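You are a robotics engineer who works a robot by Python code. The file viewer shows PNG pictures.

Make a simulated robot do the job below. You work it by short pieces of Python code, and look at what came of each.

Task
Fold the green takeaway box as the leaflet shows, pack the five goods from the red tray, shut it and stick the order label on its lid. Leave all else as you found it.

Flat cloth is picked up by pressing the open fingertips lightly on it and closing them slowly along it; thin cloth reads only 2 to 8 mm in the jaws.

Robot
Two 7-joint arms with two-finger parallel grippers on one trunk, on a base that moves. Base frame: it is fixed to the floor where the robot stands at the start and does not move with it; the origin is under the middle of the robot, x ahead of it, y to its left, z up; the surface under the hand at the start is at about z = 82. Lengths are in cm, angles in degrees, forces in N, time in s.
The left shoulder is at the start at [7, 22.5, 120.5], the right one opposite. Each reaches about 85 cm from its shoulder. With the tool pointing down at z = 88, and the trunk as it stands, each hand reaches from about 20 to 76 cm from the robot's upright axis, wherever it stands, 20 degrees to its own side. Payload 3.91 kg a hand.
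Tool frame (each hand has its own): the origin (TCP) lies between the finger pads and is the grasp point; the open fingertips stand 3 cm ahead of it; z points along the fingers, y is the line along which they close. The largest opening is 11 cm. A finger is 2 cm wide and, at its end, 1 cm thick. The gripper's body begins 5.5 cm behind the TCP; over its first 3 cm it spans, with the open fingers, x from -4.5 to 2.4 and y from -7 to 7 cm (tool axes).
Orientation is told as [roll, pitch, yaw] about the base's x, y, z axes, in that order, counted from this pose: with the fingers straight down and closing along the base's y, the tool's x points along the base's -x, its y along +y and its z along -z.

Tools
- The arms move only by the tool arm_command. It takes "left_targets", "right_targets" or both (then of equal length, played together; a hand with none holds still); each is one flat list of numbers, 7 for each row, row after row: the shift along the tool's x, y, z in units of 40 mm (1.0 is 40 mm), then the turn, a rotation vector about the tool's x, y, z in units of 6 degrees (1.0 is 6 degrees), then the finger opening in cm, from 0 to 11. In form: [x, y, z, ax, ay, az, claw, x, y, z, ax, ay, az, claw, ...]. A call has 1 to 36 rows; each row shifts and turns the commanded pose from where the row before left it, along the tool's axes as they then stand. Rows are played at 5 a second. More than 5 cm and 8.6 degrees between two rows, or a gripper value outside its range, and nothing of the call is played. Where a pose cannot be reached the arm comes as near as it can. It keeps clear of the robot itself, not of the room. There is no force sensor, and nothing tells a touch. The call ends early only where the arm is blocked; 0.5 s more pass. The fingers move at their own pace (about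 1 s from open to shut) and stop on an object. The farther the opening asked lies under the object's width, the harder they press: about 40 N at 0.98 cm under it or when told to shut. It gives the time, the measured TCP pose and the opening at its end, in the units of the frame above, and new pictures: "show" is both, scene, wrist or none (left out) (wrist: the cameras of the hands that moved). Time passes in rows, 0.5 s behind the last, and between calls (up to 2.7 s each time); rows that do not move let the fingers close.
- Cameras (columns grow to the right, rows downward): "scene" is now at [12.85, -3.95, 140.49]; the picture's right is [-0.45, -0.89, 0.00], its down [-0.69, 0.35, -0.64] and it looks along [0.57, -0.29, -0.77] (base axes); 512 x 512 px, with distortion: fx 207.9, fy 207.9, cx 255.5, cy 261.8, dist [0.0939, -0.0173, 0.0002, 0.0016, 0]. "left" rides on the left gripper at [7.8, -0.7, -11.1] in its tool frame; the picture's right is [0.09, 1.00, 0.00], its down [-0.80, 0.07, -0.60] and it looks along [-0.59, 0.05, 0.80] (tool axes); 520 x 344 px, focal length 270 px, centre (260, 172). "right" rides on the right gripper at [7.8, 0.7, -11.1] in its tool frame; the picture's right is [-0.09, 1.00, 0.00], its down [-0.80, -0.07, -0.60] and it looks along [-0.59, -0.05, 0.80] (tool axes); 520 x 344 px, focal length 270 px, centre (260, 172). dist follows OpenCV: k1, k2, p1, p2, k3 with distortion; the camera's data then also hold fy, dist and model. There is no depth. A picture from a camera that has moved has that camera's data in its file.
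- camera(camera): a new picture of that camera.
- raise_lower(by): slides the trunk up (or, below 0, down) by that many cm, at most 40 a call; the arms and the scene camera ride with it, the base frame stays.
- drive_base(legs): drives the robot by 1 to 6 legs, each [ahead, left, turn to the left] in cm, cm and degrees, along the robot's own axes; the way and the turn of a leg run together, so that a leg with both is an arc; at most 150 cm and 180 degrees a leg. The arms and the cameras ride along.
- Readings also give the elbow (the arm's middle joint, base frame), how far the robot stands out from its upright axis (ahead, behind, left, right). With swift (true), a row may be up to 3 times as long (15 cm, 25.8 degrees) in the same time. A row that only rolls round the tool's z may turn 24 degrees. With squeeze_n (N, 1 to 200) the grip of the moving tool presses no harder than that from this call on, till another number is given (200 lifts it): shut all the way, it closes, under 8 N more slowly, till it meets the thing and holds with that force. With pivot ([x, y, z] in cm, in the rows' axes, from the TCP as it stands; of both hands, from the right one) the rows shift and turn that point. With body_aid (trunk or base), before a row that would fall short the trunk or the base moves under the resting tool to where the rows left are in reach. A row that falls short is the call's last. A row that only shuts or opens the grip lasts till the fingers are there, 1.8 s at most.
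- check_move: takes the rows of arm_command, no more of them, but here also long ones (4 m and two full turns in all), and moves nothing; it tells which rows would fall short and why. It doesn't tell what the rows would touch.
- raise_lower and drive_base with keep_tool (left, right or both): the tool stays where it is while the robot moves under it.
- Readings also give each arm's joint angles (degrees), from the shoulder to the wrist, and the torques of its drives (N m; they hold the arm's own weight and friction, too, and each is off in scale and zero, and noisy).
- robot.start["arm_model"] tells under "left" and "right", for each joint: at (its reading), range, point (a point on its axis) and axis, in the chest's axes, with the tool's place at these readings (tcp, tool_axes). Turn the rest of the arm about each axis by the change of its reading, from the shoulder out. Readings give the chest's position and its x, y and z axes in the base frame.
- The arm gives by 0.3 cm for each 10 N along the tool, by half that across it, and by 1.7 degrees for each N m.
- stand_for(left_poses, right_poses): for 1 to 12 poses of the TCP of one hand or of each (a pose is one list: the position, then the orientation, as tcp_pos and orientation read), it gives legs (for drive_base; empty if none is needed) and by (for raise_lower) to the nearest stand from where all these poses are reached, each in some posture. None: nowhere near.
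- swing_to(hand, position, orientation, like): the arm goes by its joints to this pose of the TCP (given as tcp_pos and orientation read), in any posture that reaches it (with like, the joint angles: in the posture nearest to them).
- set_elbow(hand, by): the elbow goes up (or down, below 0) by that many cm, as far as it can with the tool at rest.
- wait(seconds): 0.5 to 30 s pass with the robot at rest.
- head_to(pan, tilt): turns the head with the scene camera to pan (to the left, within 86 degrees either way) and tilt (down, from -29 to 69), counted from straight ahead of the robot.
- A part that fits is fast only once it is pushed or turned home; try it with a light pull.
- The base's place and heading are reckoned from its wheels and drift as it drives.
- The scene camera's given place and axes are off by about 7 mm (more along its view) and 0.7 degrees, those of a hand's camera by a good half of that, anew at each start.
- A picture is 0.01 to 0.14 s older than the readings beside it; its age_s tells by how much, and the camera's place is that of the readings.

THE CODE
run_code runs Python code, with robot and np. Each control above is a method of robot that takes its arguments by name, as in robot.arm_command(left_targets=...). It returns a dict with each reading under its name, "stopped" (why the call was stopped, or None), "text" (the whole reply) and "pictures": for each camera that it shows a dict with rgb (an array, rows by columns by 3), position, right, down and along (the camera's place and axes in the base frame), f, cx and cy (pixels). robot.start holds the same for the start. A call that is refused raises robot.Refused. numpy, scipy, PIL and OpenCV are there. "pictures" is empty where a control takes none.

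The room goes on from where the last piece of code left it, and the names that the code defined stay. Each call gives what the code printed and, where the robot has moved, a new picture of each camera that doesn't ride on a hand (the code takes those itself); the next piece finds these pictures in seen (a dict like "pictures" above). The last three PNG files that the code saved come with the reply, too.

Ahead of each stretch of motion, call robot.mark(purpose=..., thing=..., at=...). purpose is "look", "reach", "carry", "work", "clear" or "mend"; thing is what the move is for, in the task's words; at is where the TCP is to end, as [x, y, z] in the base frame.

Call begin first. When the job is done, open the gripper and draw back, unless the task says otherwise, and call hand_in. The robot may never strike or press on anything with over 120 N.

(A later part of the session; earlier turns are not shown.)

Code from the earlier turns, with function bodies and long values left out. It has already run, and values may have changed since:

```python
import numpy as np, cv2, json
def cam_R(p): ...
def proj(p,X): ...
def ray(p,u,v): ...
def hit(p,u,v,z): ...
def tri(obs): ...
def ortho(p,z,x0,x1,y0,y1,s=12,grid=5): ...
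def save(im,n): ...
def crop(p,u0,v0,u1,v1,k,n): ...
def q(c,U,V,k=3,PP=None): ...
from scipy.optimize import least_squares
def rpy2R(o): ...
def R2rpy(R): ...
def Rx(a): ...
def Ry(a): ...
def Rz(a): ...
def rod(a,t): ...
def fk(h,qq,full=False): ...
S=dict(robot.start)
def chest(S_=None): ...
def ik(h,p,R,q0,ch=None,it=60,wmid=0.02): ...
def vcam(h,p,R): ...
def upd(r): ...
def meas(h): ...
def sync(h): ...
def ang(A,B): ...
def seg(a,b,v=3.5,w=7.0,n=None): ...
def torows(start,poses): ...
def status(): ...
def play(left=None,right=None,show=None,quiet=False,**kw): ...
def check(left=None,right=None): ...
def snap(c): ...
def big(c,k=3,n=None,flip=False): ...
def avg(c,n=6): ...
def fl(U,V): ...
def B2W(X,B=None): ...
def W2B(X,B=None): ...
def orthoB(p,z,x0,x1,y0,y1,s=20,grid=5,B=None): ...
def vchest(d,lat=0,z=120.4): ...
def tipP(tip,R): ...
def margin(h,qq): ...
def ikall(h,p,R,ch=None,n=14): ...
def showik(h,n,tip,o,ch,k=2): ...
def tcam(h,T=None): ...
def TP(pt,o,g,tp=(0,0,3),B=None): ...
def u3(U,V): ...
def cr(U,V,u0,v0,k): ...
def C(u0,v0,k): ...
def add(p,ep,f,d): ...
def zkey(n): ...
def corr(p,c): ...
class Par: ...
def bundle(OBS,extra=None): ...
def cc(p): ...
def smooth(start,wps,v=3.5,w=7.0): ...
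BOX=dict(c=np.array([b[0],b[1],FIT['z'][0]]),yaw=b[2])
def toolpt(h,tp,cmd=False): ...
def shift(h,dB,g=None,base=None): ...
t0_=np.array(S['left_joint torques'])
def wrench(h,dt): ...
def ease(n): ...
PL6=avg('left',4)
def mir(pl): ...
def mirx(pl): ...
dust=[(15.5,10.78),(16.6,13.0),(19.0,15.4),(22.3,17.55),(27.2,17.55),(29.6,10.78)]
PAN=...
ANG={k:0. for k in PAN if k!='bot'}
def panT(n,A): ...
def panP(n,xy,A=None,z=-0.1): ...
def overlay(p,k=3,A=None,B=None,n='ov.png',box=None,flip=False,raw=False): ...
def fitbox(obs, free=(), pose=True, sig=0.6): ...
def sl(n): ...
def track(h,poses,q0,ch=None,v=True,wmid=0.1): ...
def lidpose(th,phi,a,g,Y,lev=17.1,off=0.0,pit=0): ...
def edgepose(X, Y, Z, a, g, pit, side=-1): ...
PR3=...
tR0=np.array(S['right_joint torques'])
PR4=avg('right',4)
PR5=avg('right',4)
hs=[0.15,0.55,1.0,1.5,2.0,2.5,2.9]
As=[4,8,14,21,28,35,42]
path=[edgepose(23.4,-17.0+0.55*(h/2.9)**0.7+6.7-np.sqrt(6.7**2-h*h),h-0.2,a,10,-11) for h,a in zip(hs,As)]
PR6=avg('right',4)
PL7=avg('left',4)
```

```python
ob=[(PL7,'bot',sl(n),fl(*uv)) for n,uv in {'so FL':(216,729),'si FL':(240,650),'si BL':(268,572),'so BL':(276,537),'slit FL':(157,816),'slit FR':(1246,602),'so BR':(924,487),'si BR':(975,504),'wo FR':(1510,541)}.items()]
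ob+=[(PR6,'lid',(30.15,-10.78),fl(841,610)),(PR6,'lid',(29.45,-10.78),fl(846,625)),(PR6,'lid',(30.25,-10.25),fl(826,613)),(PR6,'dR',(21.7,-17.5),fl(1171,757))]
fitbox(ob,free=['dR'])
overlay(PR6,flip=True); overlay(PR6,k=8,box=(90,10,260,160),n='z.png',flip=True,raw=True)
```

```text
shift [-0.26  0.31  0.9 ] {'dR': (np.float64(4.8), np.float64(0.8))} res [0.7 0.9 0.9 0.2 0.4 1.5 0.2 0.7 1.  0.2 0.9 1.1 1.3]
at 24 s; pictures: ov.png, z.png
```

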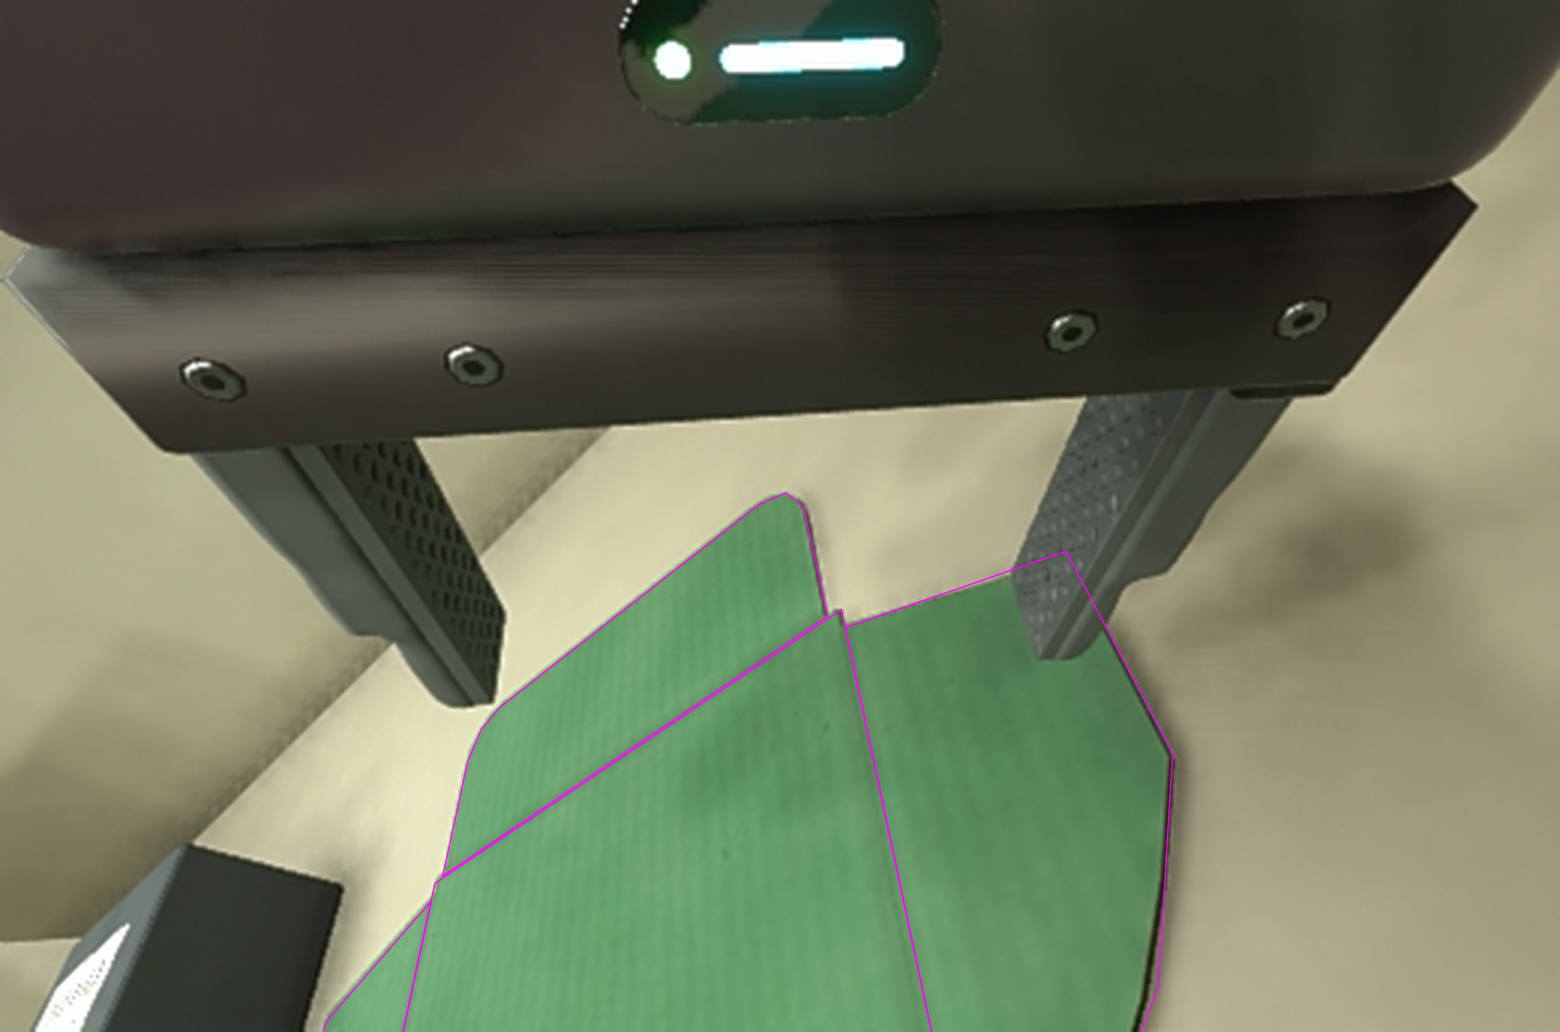

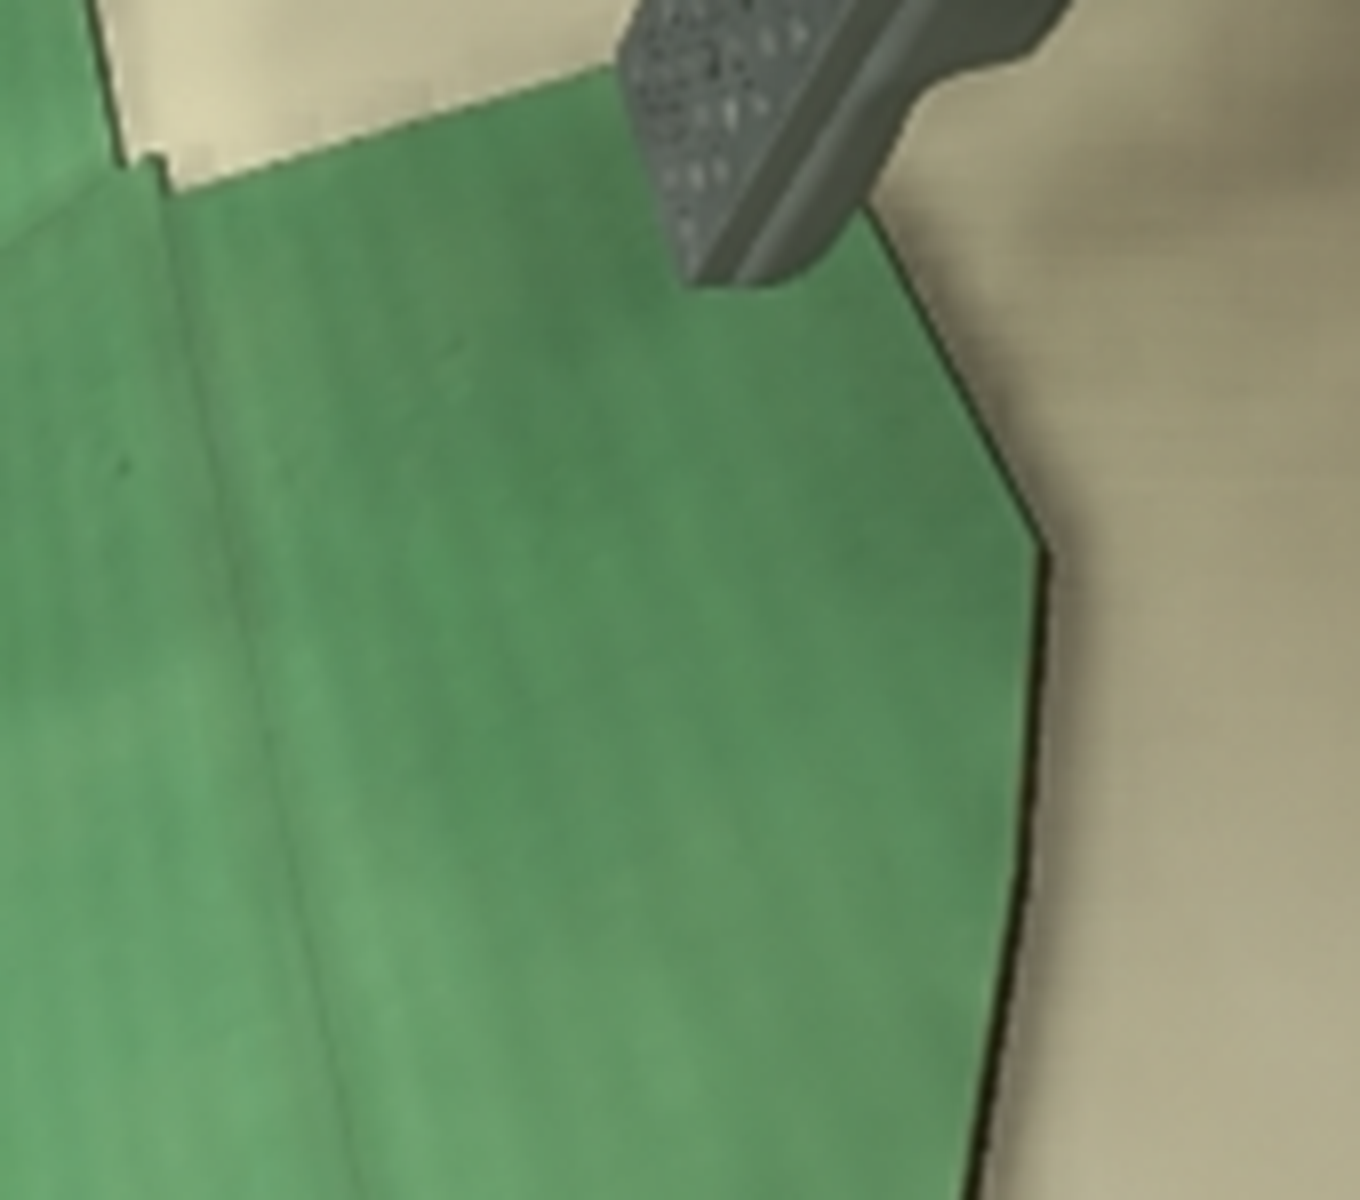

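```python
path=[edgepose(23.4,-17.4,2.0,36,10,-11),edgepose(23.4,-18.2,1.1,30,10,-11),edgepose(23.4,-18.3,0.35,24,10,-11),edgepose(23.4,-18.2,-0.1,22,10,-11)]
robot.mark(purpose='mend',thing='green takeaway box',at=path[-1][0].tolist())
tR0=np.array(S['right_joint torques'])
play(right=path); print(toolpt('right',(0.95,-5,3.05)),'force',wrench('right',np.array(S['right_joint torques'])-tR0))
PR7=avg('right',4); overlay(PR7,flip=True); overlay(PR7,k=8,box=(90,10,260,200),n='z.png',flip=True,raw=True)
```

```text
left [ 33.23 -21.83  85.24] [  0.1 -38.6 -55.9] gap 9.0 err [0.09 0.06 0.34] 0.7 q [90.5, 28.4, -124.1, 131.2, -38.6, -55.4, 141.8]
right [ 55.22 -50.73  87.12] [ 22.3 -10.  -29.4] gap 10.01 err [ 0.04 -0.03  0.15] 0.3 q [86.4, 21.2, -104.2, 46.5, -55.3, 21.9, 123.5]
[ 23.43847774 -18.21571662   0.05910204] force [-1.6  0.1  2.5]
at 25 s; pictures: scene, ov.png, z.png
```

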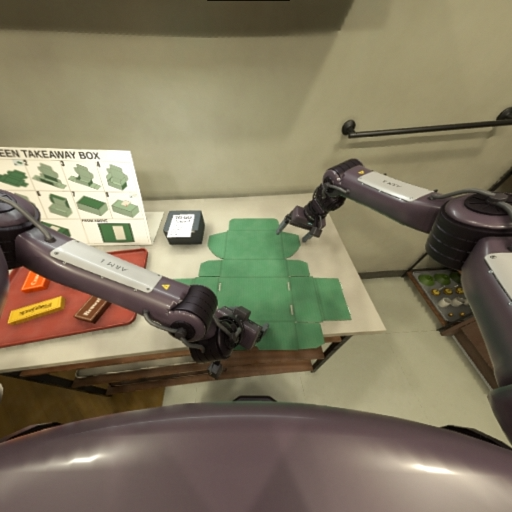

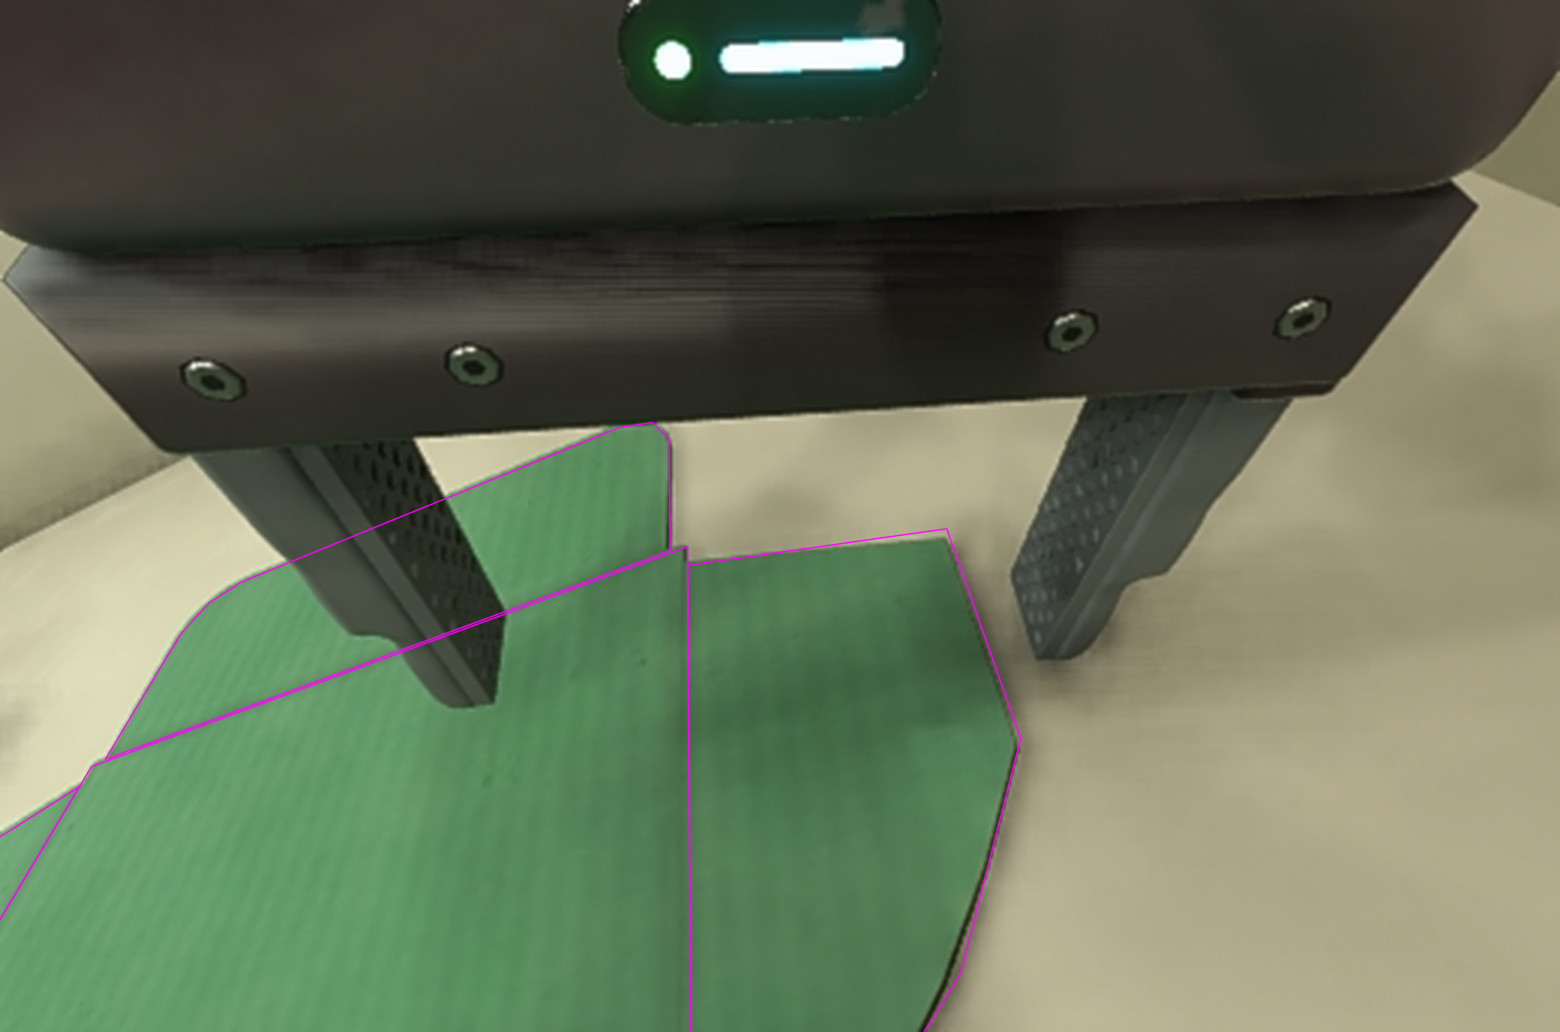

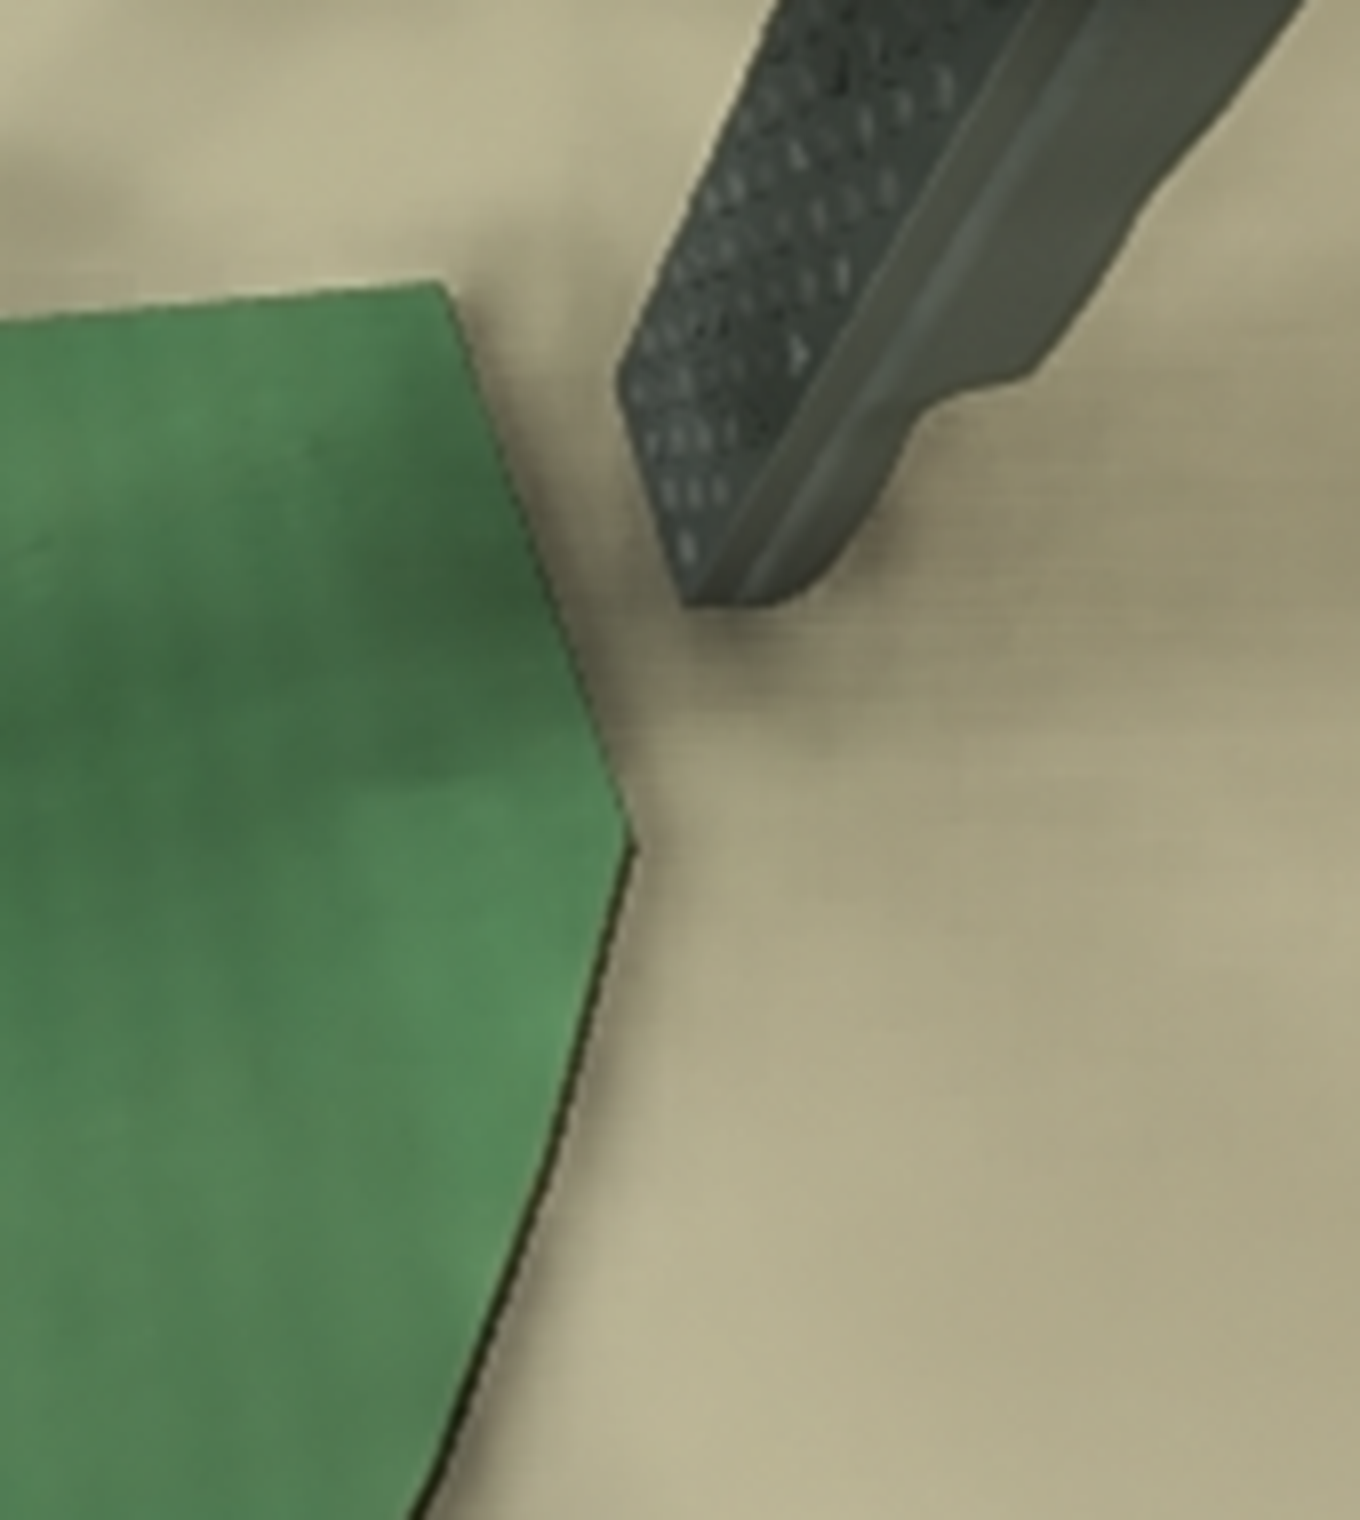

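```python
seq=[(-17.75,-0.15,19),(-17.3,-0.17,18),(-16.95,-0.05,19),(-16.6,0.3,22),(-16.25,0.65,26),(-15.9,0.95,31),(-15.5,1.25,36),(-15.05,1.5,41),(-14.5,1.7,47),(-13.9,1.9,53)]
path=[edgepose(23.4,y,z,a,10,-11) for y,z,a in seq]
robot.mark(purpose='work',thing='green takeaway box',at=path[-1][0].tolist())
play(right=path); print(toolpt('right',(0.95,-5,3.05)))
PR8=avg('right',4); overlay(PR8,flip=True); PL8=avg('left',4); overlay(PL8,flip=True,n='ov2.png')
```

```text
left [ 33.25 -21.84  85.24] [  0.  -38.6 -55.8] gap 9.0 err [0.11 0.05 0.34] 0.7 q [90.5, 28.5, -124.0, 131.3, -38.8, -55.4, 141.9]
right [ 55.73 -49.59  90.03] [ 53.5  -6.5 -34.1] gap 10.01 err [-0.02 -0.09 -0.02] 0.2 q [77.6, 28.8, -91.4, 44.6, -45.2, 43.1, 122.6]
[ 23.40907929 -13.9884496    1.87800513]
at 27 s; pictures: scene, ov.png, ov2.png
```

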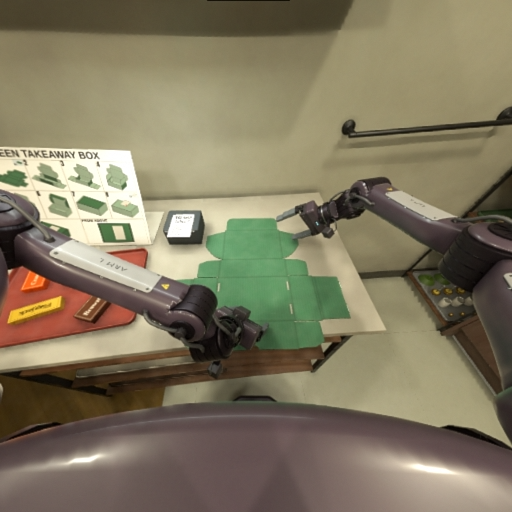

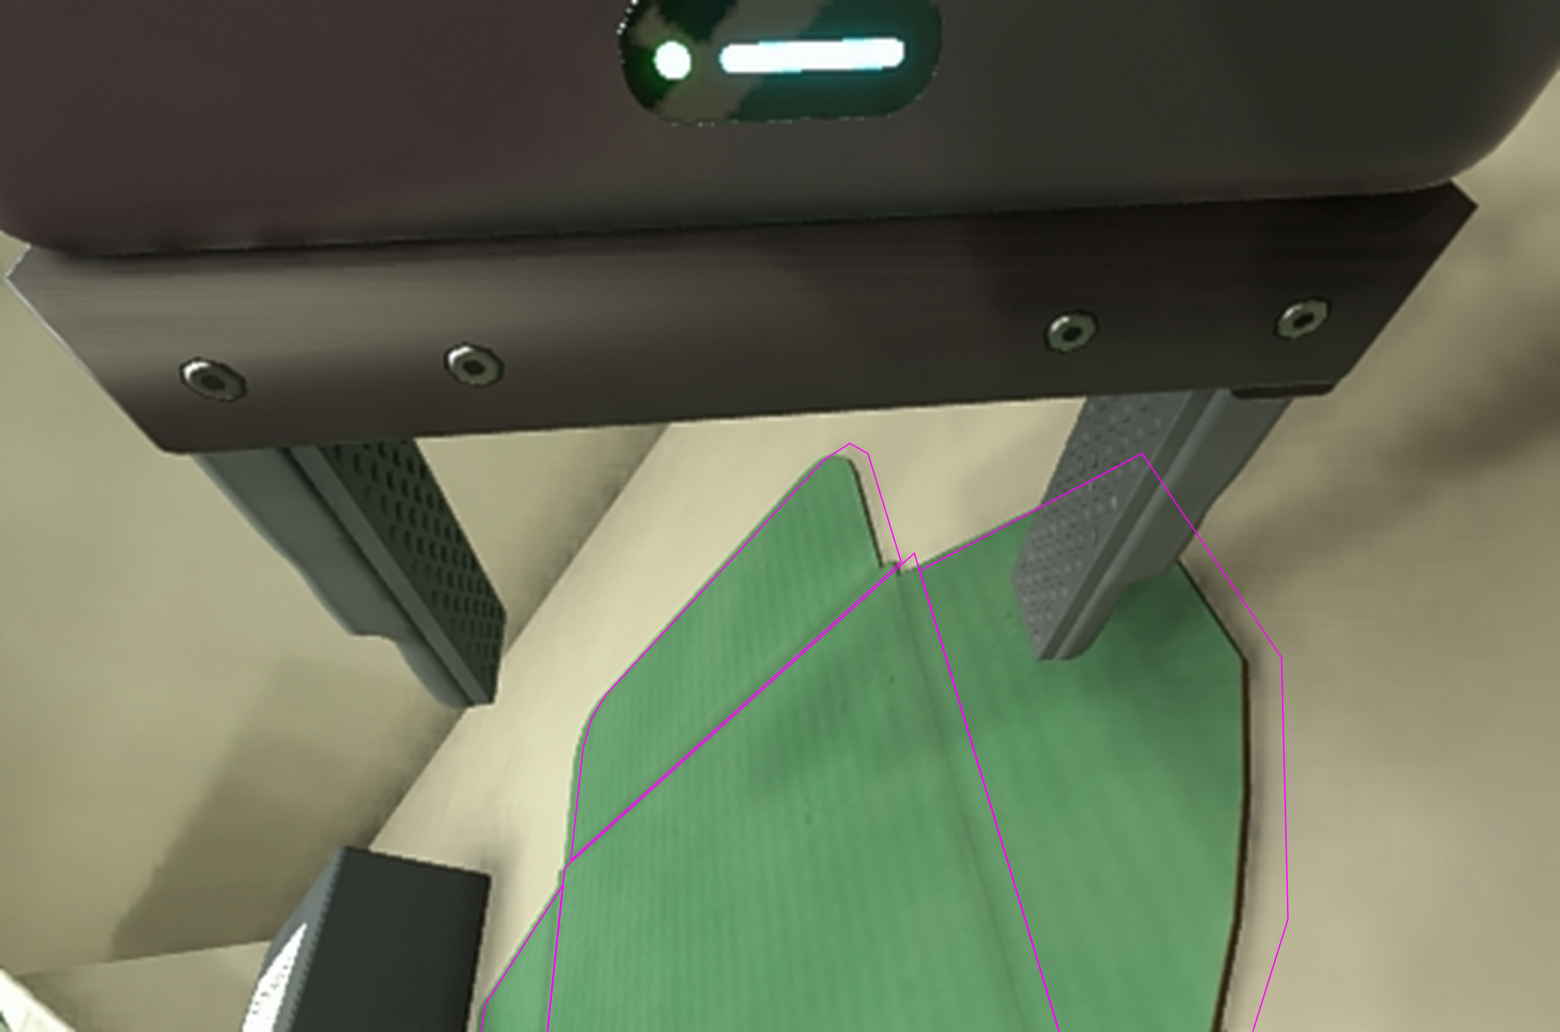

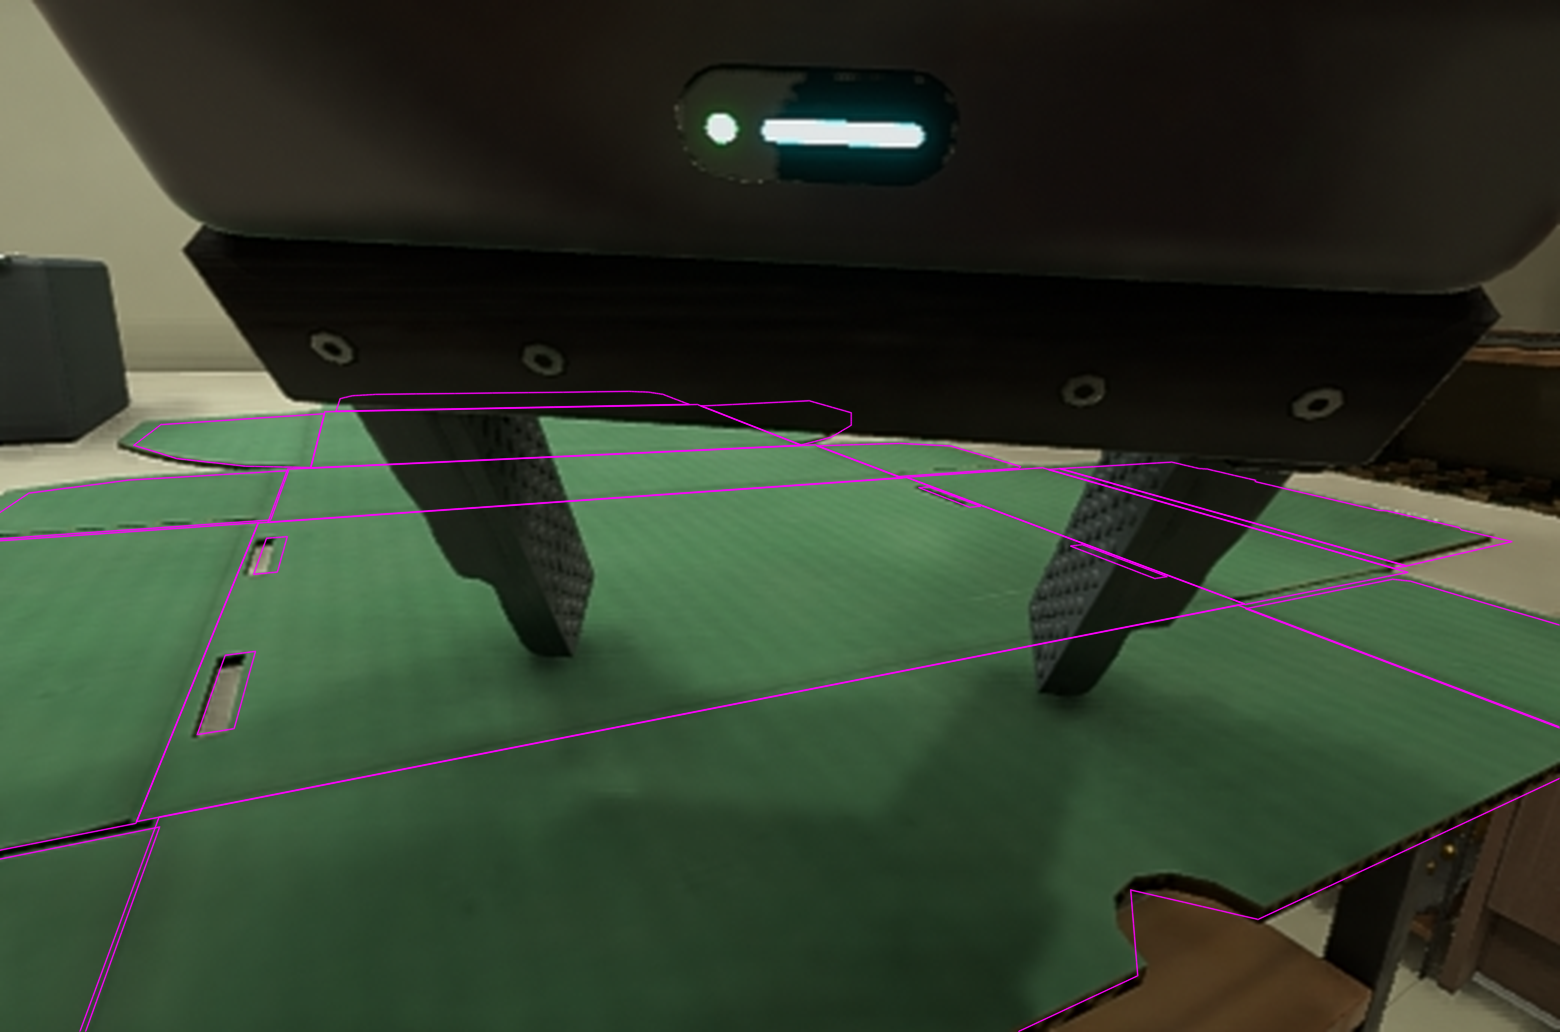

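```python
from scipy.ndimage import map_coordinates
def green(p):
    r=p['rgb'].astype(float); return (r[...,1]-r[...,0])/(r.sum(-1)+20)
def edgeobs(p,segs,B=None,A=None,w=5,step=0.5,zoff=0.0):
    # sub-pixel green/non-green edge points along model edges
    c=cc(p); G=green(p); out=[]
    for n,a,b in segs:
        L=np.linalg.norm(np.subtract(a,b))
        for t in np.linspace(0.12,0.88,max(2,int(L/step))):
            xy=np.array(a)*(1-t)+np.array(b)*t; xy2=xy+(np.array(b)-a)/L*0.1
            u=proj(c,B2W(panP(n,xy,A,zoff),B)); u2=proj(c,B2W(panP(n,xy2,A,zoff),B)); d=u2-u; d/=np.linalg.norm(d); nn=np.array([-d[1],d[0]])
            s=np.arange(-w,w+.01,.25); pts=u+s[:,None]*nn
            if pts.min()<1 or pts[:,0].max()>G.shape[1]-2 or pts[:,1].max()>G.shape[0]-2: continue
            g=map_coordinates(G,pts.T[::-1],order=1); I=map_coordinates(p['rgb'].astype(float).sum(-1),pts.T[::-1],order=1)
            if abs(g[0]-g[-1])<0.1 or min(g[0],g[-1])>0.03 : continue
            if g[0]<g[-1]: g=g[::-1]; s=s[::-1]; I=I[::-1]
            if I[-1]<330: continue
            k=np.argmax(g<(g[0]+g[-1])/2); f=(g[k-1]-(g[0]+g[-1])/2)/(g[k-1]-g[k]+1e-9)
            out.append((p,n,xy,u+(s[k-1]+f*(s[k]-s[k-1]))*nn,nn))
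    return out
segs=[('dR',(29.45,-10.78),(27.05,-17.5)),('dR',(27.05,-17.5),(21.7,-17.5)),('tuck',(30.25,-10.25),(35.4,-10.15)),('tuck',(37.2,-8.2),(37.2,8.2)),('tuck',(30.25,10.25),(35.4,10.15))]
def fitflap(p,pts):
    c=cc(p)
    def res(x):
        B=dict(c=BOX['c']+Rz(BOX['yaw'])@[x[0],x[1],0],yaw=BOX['yaw']+x[2]); A=dict(ANG,dR=x[3])
        return np.ravel([proj(c,B2W(panP(n,xy,A,0),B))-fl(*uv) for n,xy,uv in pts]+[[x[2]*0.5,0]])
    so=least_squares(res,[0,0,0,0.]); print(np.round(so.x,2),np.round(so.fun,1))
K=[('lid',(29.45,-10.78)),('lid',(30.15,-10.78)),('dR',(27.05,-17.5)),('dR',(21.7,-17.5))]
for nm,p,uvs in [('PR3',PR3,[(641,542),(640,524),(921,581),(981,790)]),('PR4',PR4,[(651,493),(651,476),(951,533),(1023,742)]),('PR5',PR5,[(684,487),(683,470),(984,527),(1067,734)]),('PR6',PR6,[(846,625),(841,610),None,(1170,757)]),('PR7',PR7,[(688,564),(686,547),(946,538),(1017,740)]),('PR8',PR8,[(899,575),(896,562),None,(1244,660)])]:
    print(nm); fitflap(p,[k+(uv,) for k,uv in zip(K,uvs) if uv])
overlay(PR8,k=8,box=(80,0,260,200),n='z.png',flip=True,raw=True)
overlay(PL8,k=10,box=(210,170,300,210),n='z2.png',flip=True,raw=True);overlay(PL6,k=10,box=(210,170,300,210),n='z3.png',flip=True,raw=True)
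```

```text
PR3
[ 0.24 -0.16 -1.16  0.71] [ 0.6  0.2 -0.1  0.4  0.1  0.2 -0.4 -0.3 -0.6  0. ]
PR4
[ 0.34 -0.15 -1.14  0.04] [ 0.4  0.2  0.1  0.6  0.4  0.5 -0.6 -0.6 -0.6  0. ]
PR5
[ 0.44  0.09 -1.28 -0.  ] [ 0.8  0.5  0.4  0.8 -0.2  0.4 -0.6 -0.6 -0.6  0. ]
PR6
[ 0.04  0.22 -0.56  5.65] [ 0.2 -0.6 -0.2  0.5 -0.   0.1 -0.3  0. ]
PR7
[ 0.05  0.15 -0.2   2.89] [ 1.2  0.3  0.5  0.8 -0.1  1.6 -0.6 -1.3 -0.1  0. ]
PR8
[0.1  0.25 0.75 3.48] [-0.3 -0.7  0.3  0.8  0.  -0.   0.4  0. ]
at 27 s; pictures: z.png, z2.png, z3.png
```

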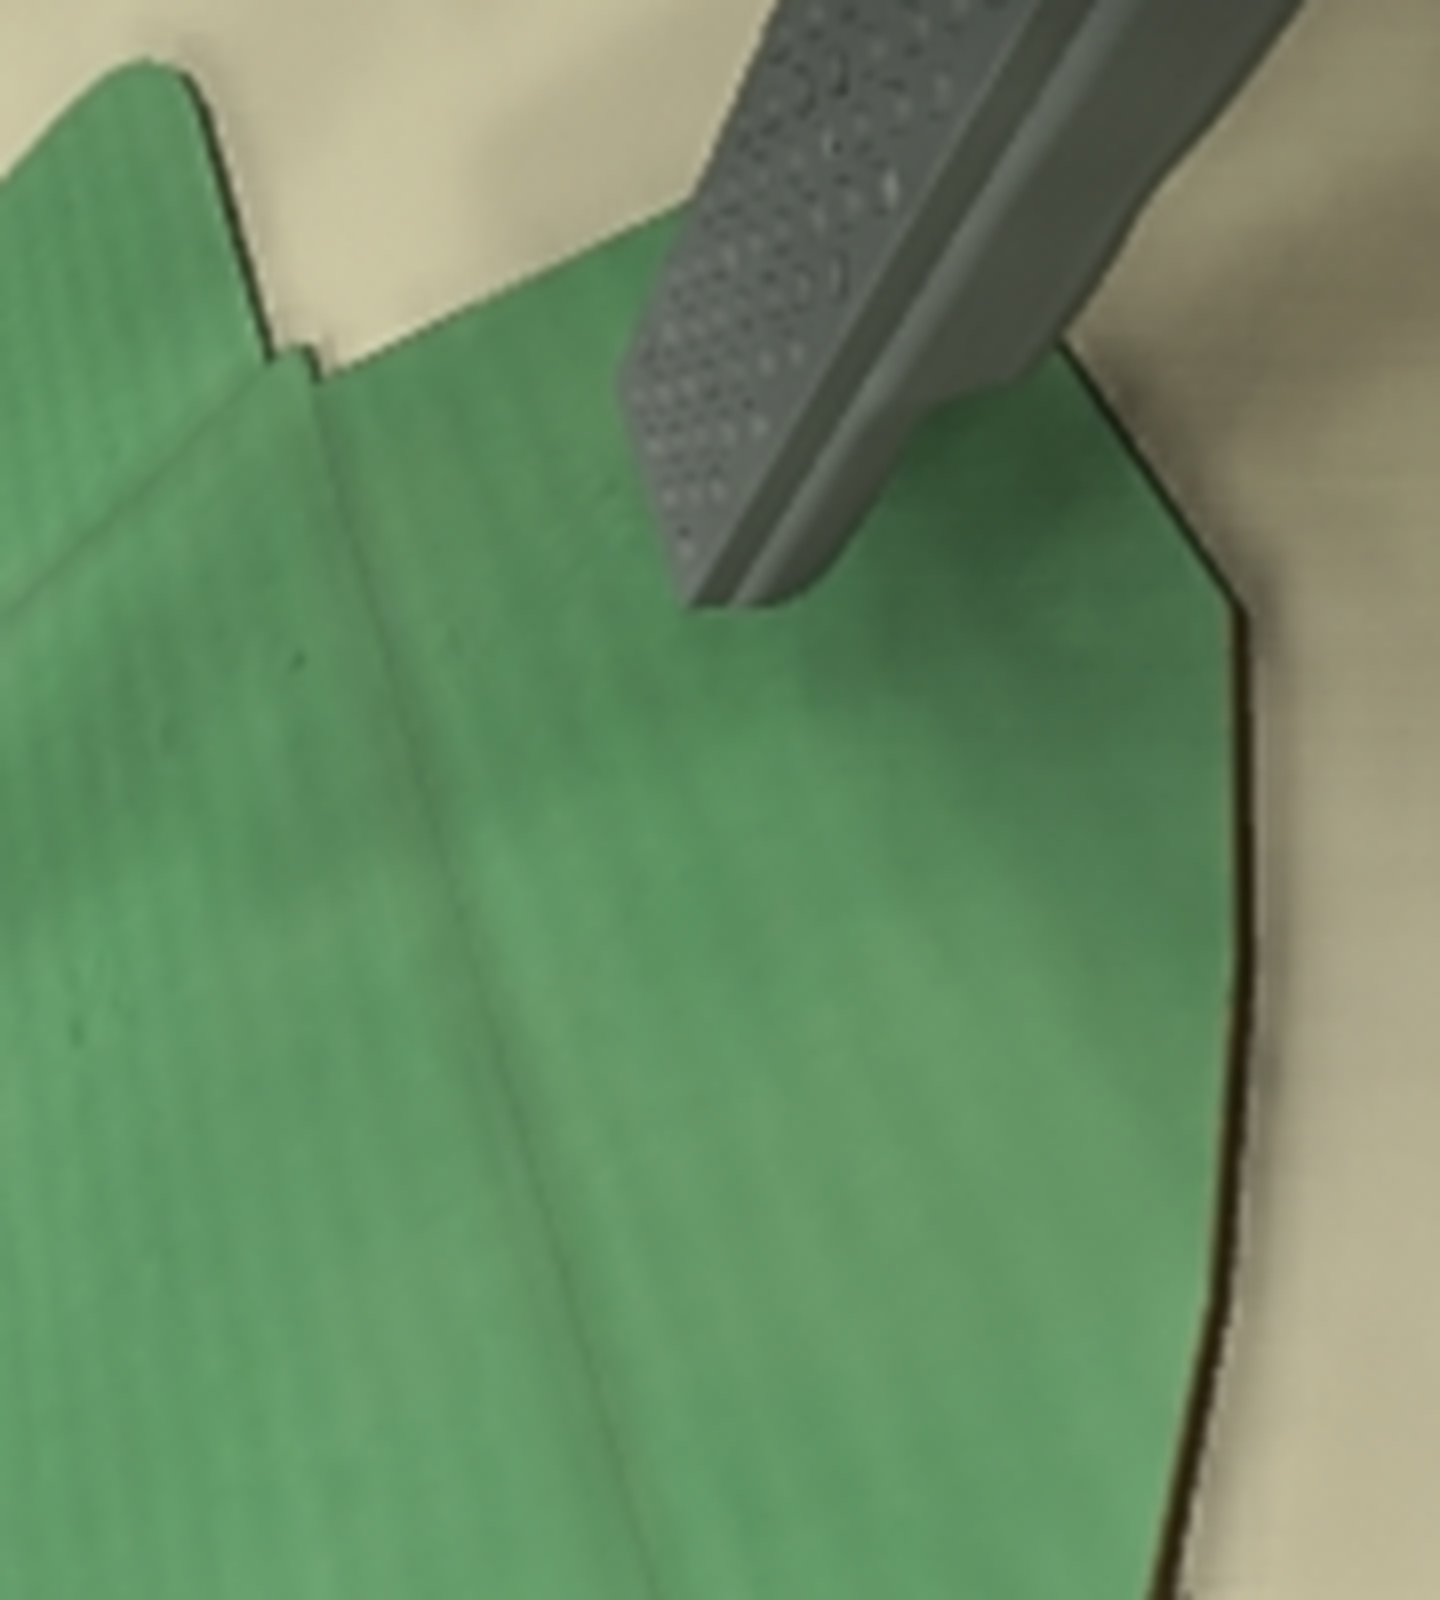

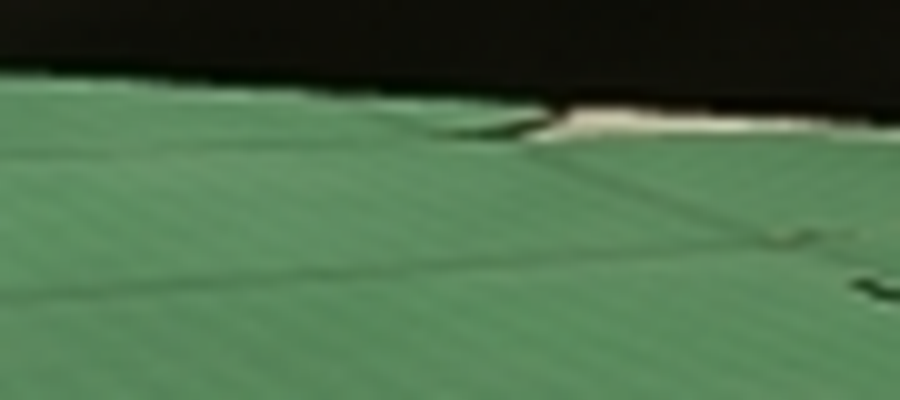

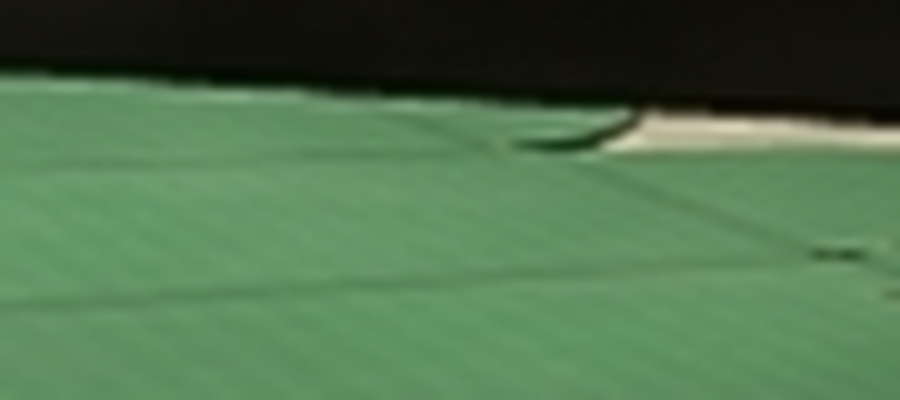

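```python
ob=[(PL8,'bot',sl(n),fl(*uv)) for n,uv in {'so FL':(211,735),'si FL':(235,654),'si BL':(257,574),'so BL':(266,539),'slit FL':(150,824),'slit FR':(1234,599),'so BR':(917,486),'si BR':(968,502),'wo FR':(1491,538)}.items()]
ob+=[(PR8,'lid',(30.15,-10.78),fl(896,562)),(PR8,'lid',(29.45,-10.78),fl(899,575)),(PR8,'dR',(21.7,-17.5),fl(1246,660))]
fitbox(ob,free=['dR']); ANG['dR']=3.5
print(toolpt('right',(0.95,-5,3.05),True))
seq=[(-15.6,1.9,46),(-17.0,1.8,39),(-18.0,1.5,32),(-18.3,1.0,25),(-18.3,0.6,18),(-18.1,0.2,12),(-17.9,-0.1,8),(-17.5,-0.17,8),(-17.15,-0.15,8)]
path=[edgepose(23.6,y,z,a,10,-10) for y,z,a in seq]
lp=[shift('left',[0,0,-0.4*t]) for t in ease(len(path))]
check(left=lp,right=path)
robot.mark(purpose='mend',thing='green takeaway box',at=path[-1][0].tolist())
play(left=lp,right=path); print(toolpt('right',(0.95,-5,3.05)),'L force',wrench('left',np.array(S['left_joint torques'])-t0_),'R',wrench('right',np.array(S['right_joint torques'])-tR0))
PR9=avg('right',4); overlay(PR9,flip=True); overlay(PR9,k=10,box=(110,80,250,180),n='z.png',flip=True,raw=True)
```

```text
shift [0.08 0.15 1.02] {'dR': (np.float64(3.3), np.float64(0.6))} res [0.4 1.1 0.7 0.2 1.4 0.5 0.7 1.3 1.3 0.3 1.5 0.2]
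[ 23.07177311 -14.46430281   1.9       ]
every row is in reach
left [ 33.24 -21.83  85.22] [  0.2 -39.1 -56. ] gap 8.97 err [0.1  0.06 0.72] 1.1 q [90.4, 28.5, -124.7, 131.0, -37.1, -55.9, 140.7]
right [ 56.86 -48.69  85.96] [  7.8 -10.1 -25.8] gap 10.06 err [ 0.02 -0.19  0.03] 0.4 q [88.7, 6.3, -116.5, 36.0, -58.9, 21.0, 126.8]
[ 23.70575478 -17.33106645  -0.09806993] L force [ 7.2  1.9 21.3] R [-2.7 -1.1  0.4]
at 30 s; pictures: scene, ov.png, z.png
```

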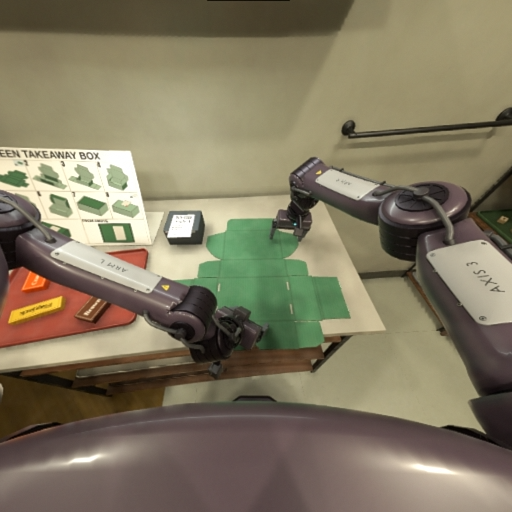

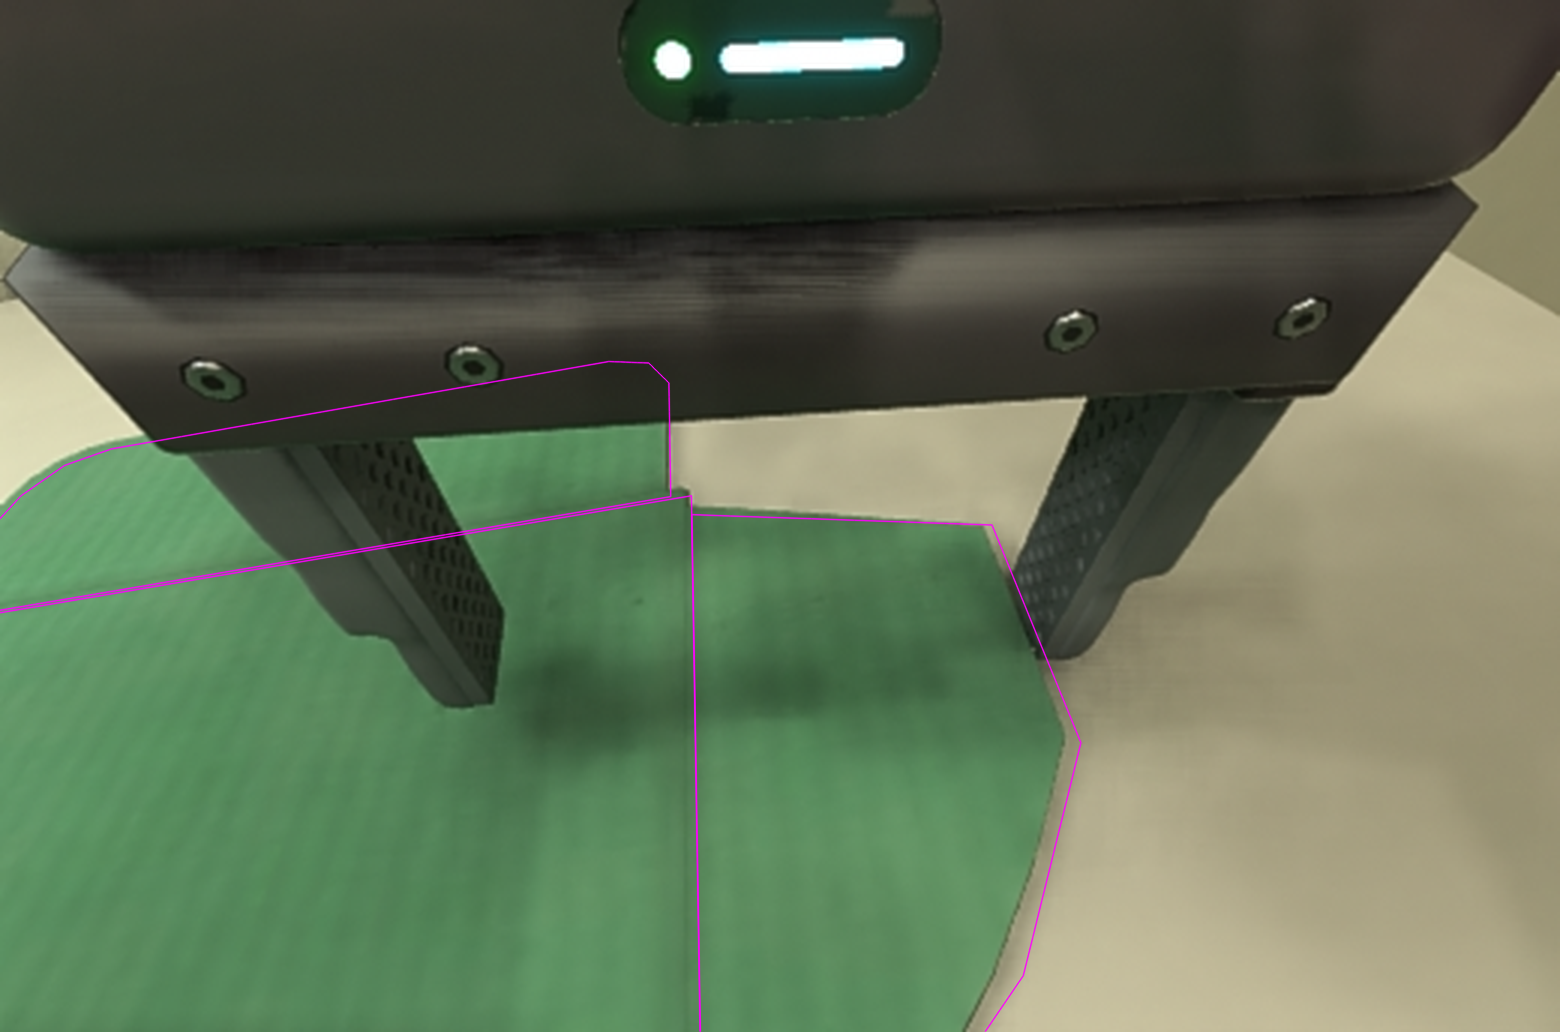

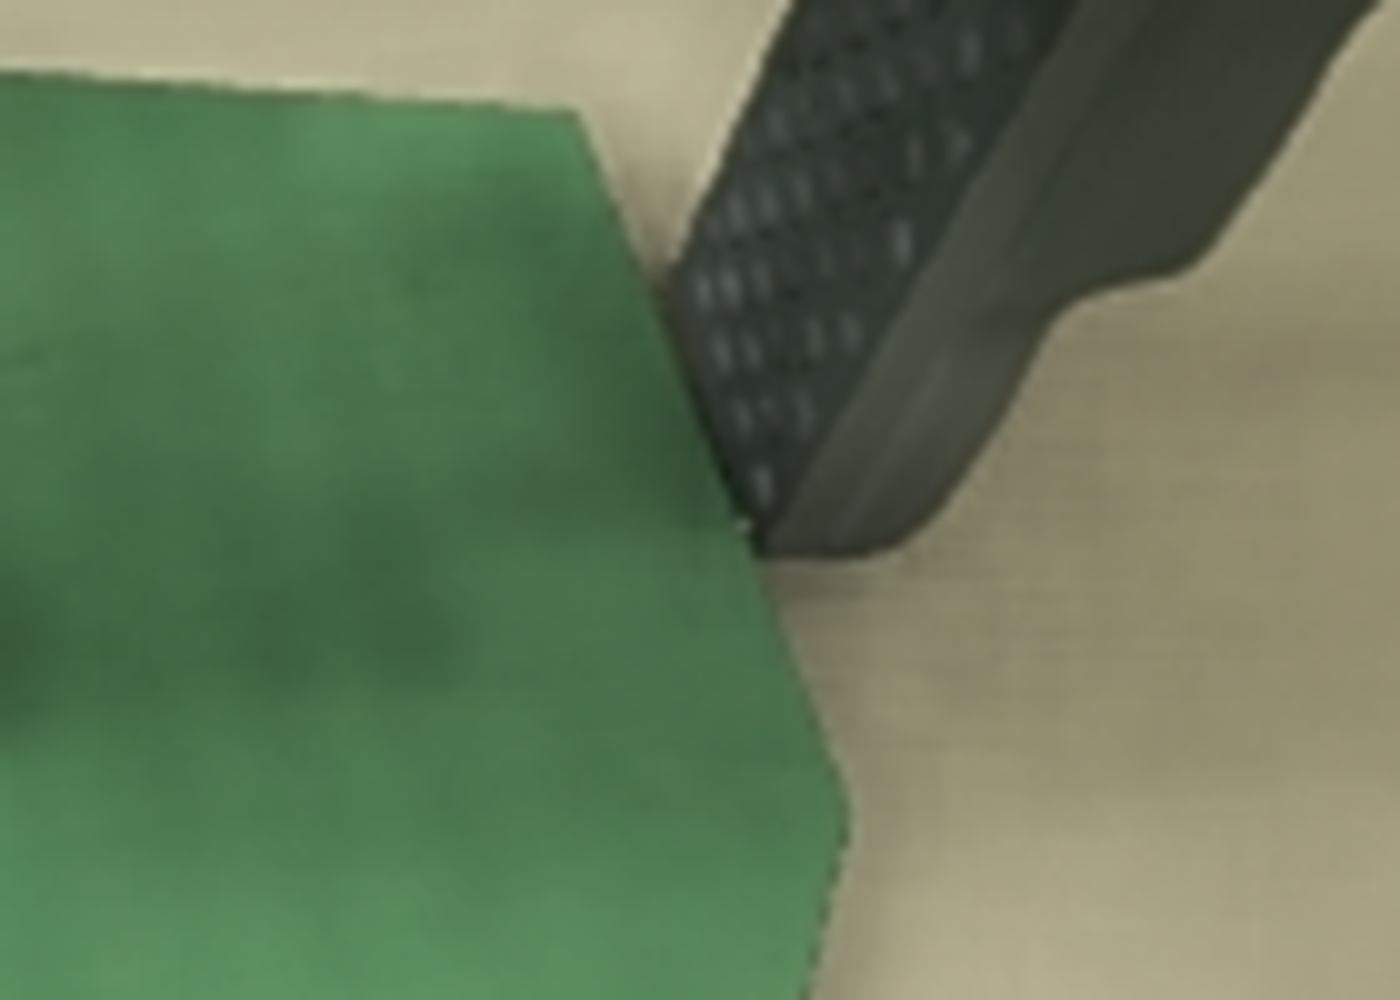

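```python
path=[edgepose(23.6,y,z,8,10,-10) for y,z in [(-16.9,-0.15),(-16.75,0.1),(-16.6,0.4)]]
robot.mark(purpose='work',thing='green takeaway box',at=path[-1][0].tolist())
play(right=path); print(toolpt('right',(0.95,-5,3.05)),'R',wrench('right',np.array(S['right_joint torques'])-tR0))
PR10=avg('right',4); overlay(PR10,flip=True); overlay(PR10,k=10,box=(110,80,250,180),n='z.png',flip=True,raw=True)
```

```text
left [ 33.25 -21.83  85.22] [  0.1 -39.1 -55.5] gap 8.99 err [0.11 0.06 0.72] 1.3 q [90.0, 28.3, -124.3, 130.9, -37.9, -56.3, 141.5]
right [ 57.07 -48.15  86.44] [  8.1  -9.8 -25.6] gap 10.0 err [ 0.01 -0.15 -0.04] 0.2 q [89.2, 6.0, -115.9, 36.2, -59.5, 21.1, 127.1]
[ 23.67448201 -16.73412581   0.36010824] R [-1.3  2.7 -2. ]
at 31 s; pictures: scene, ov.png, z.png
```

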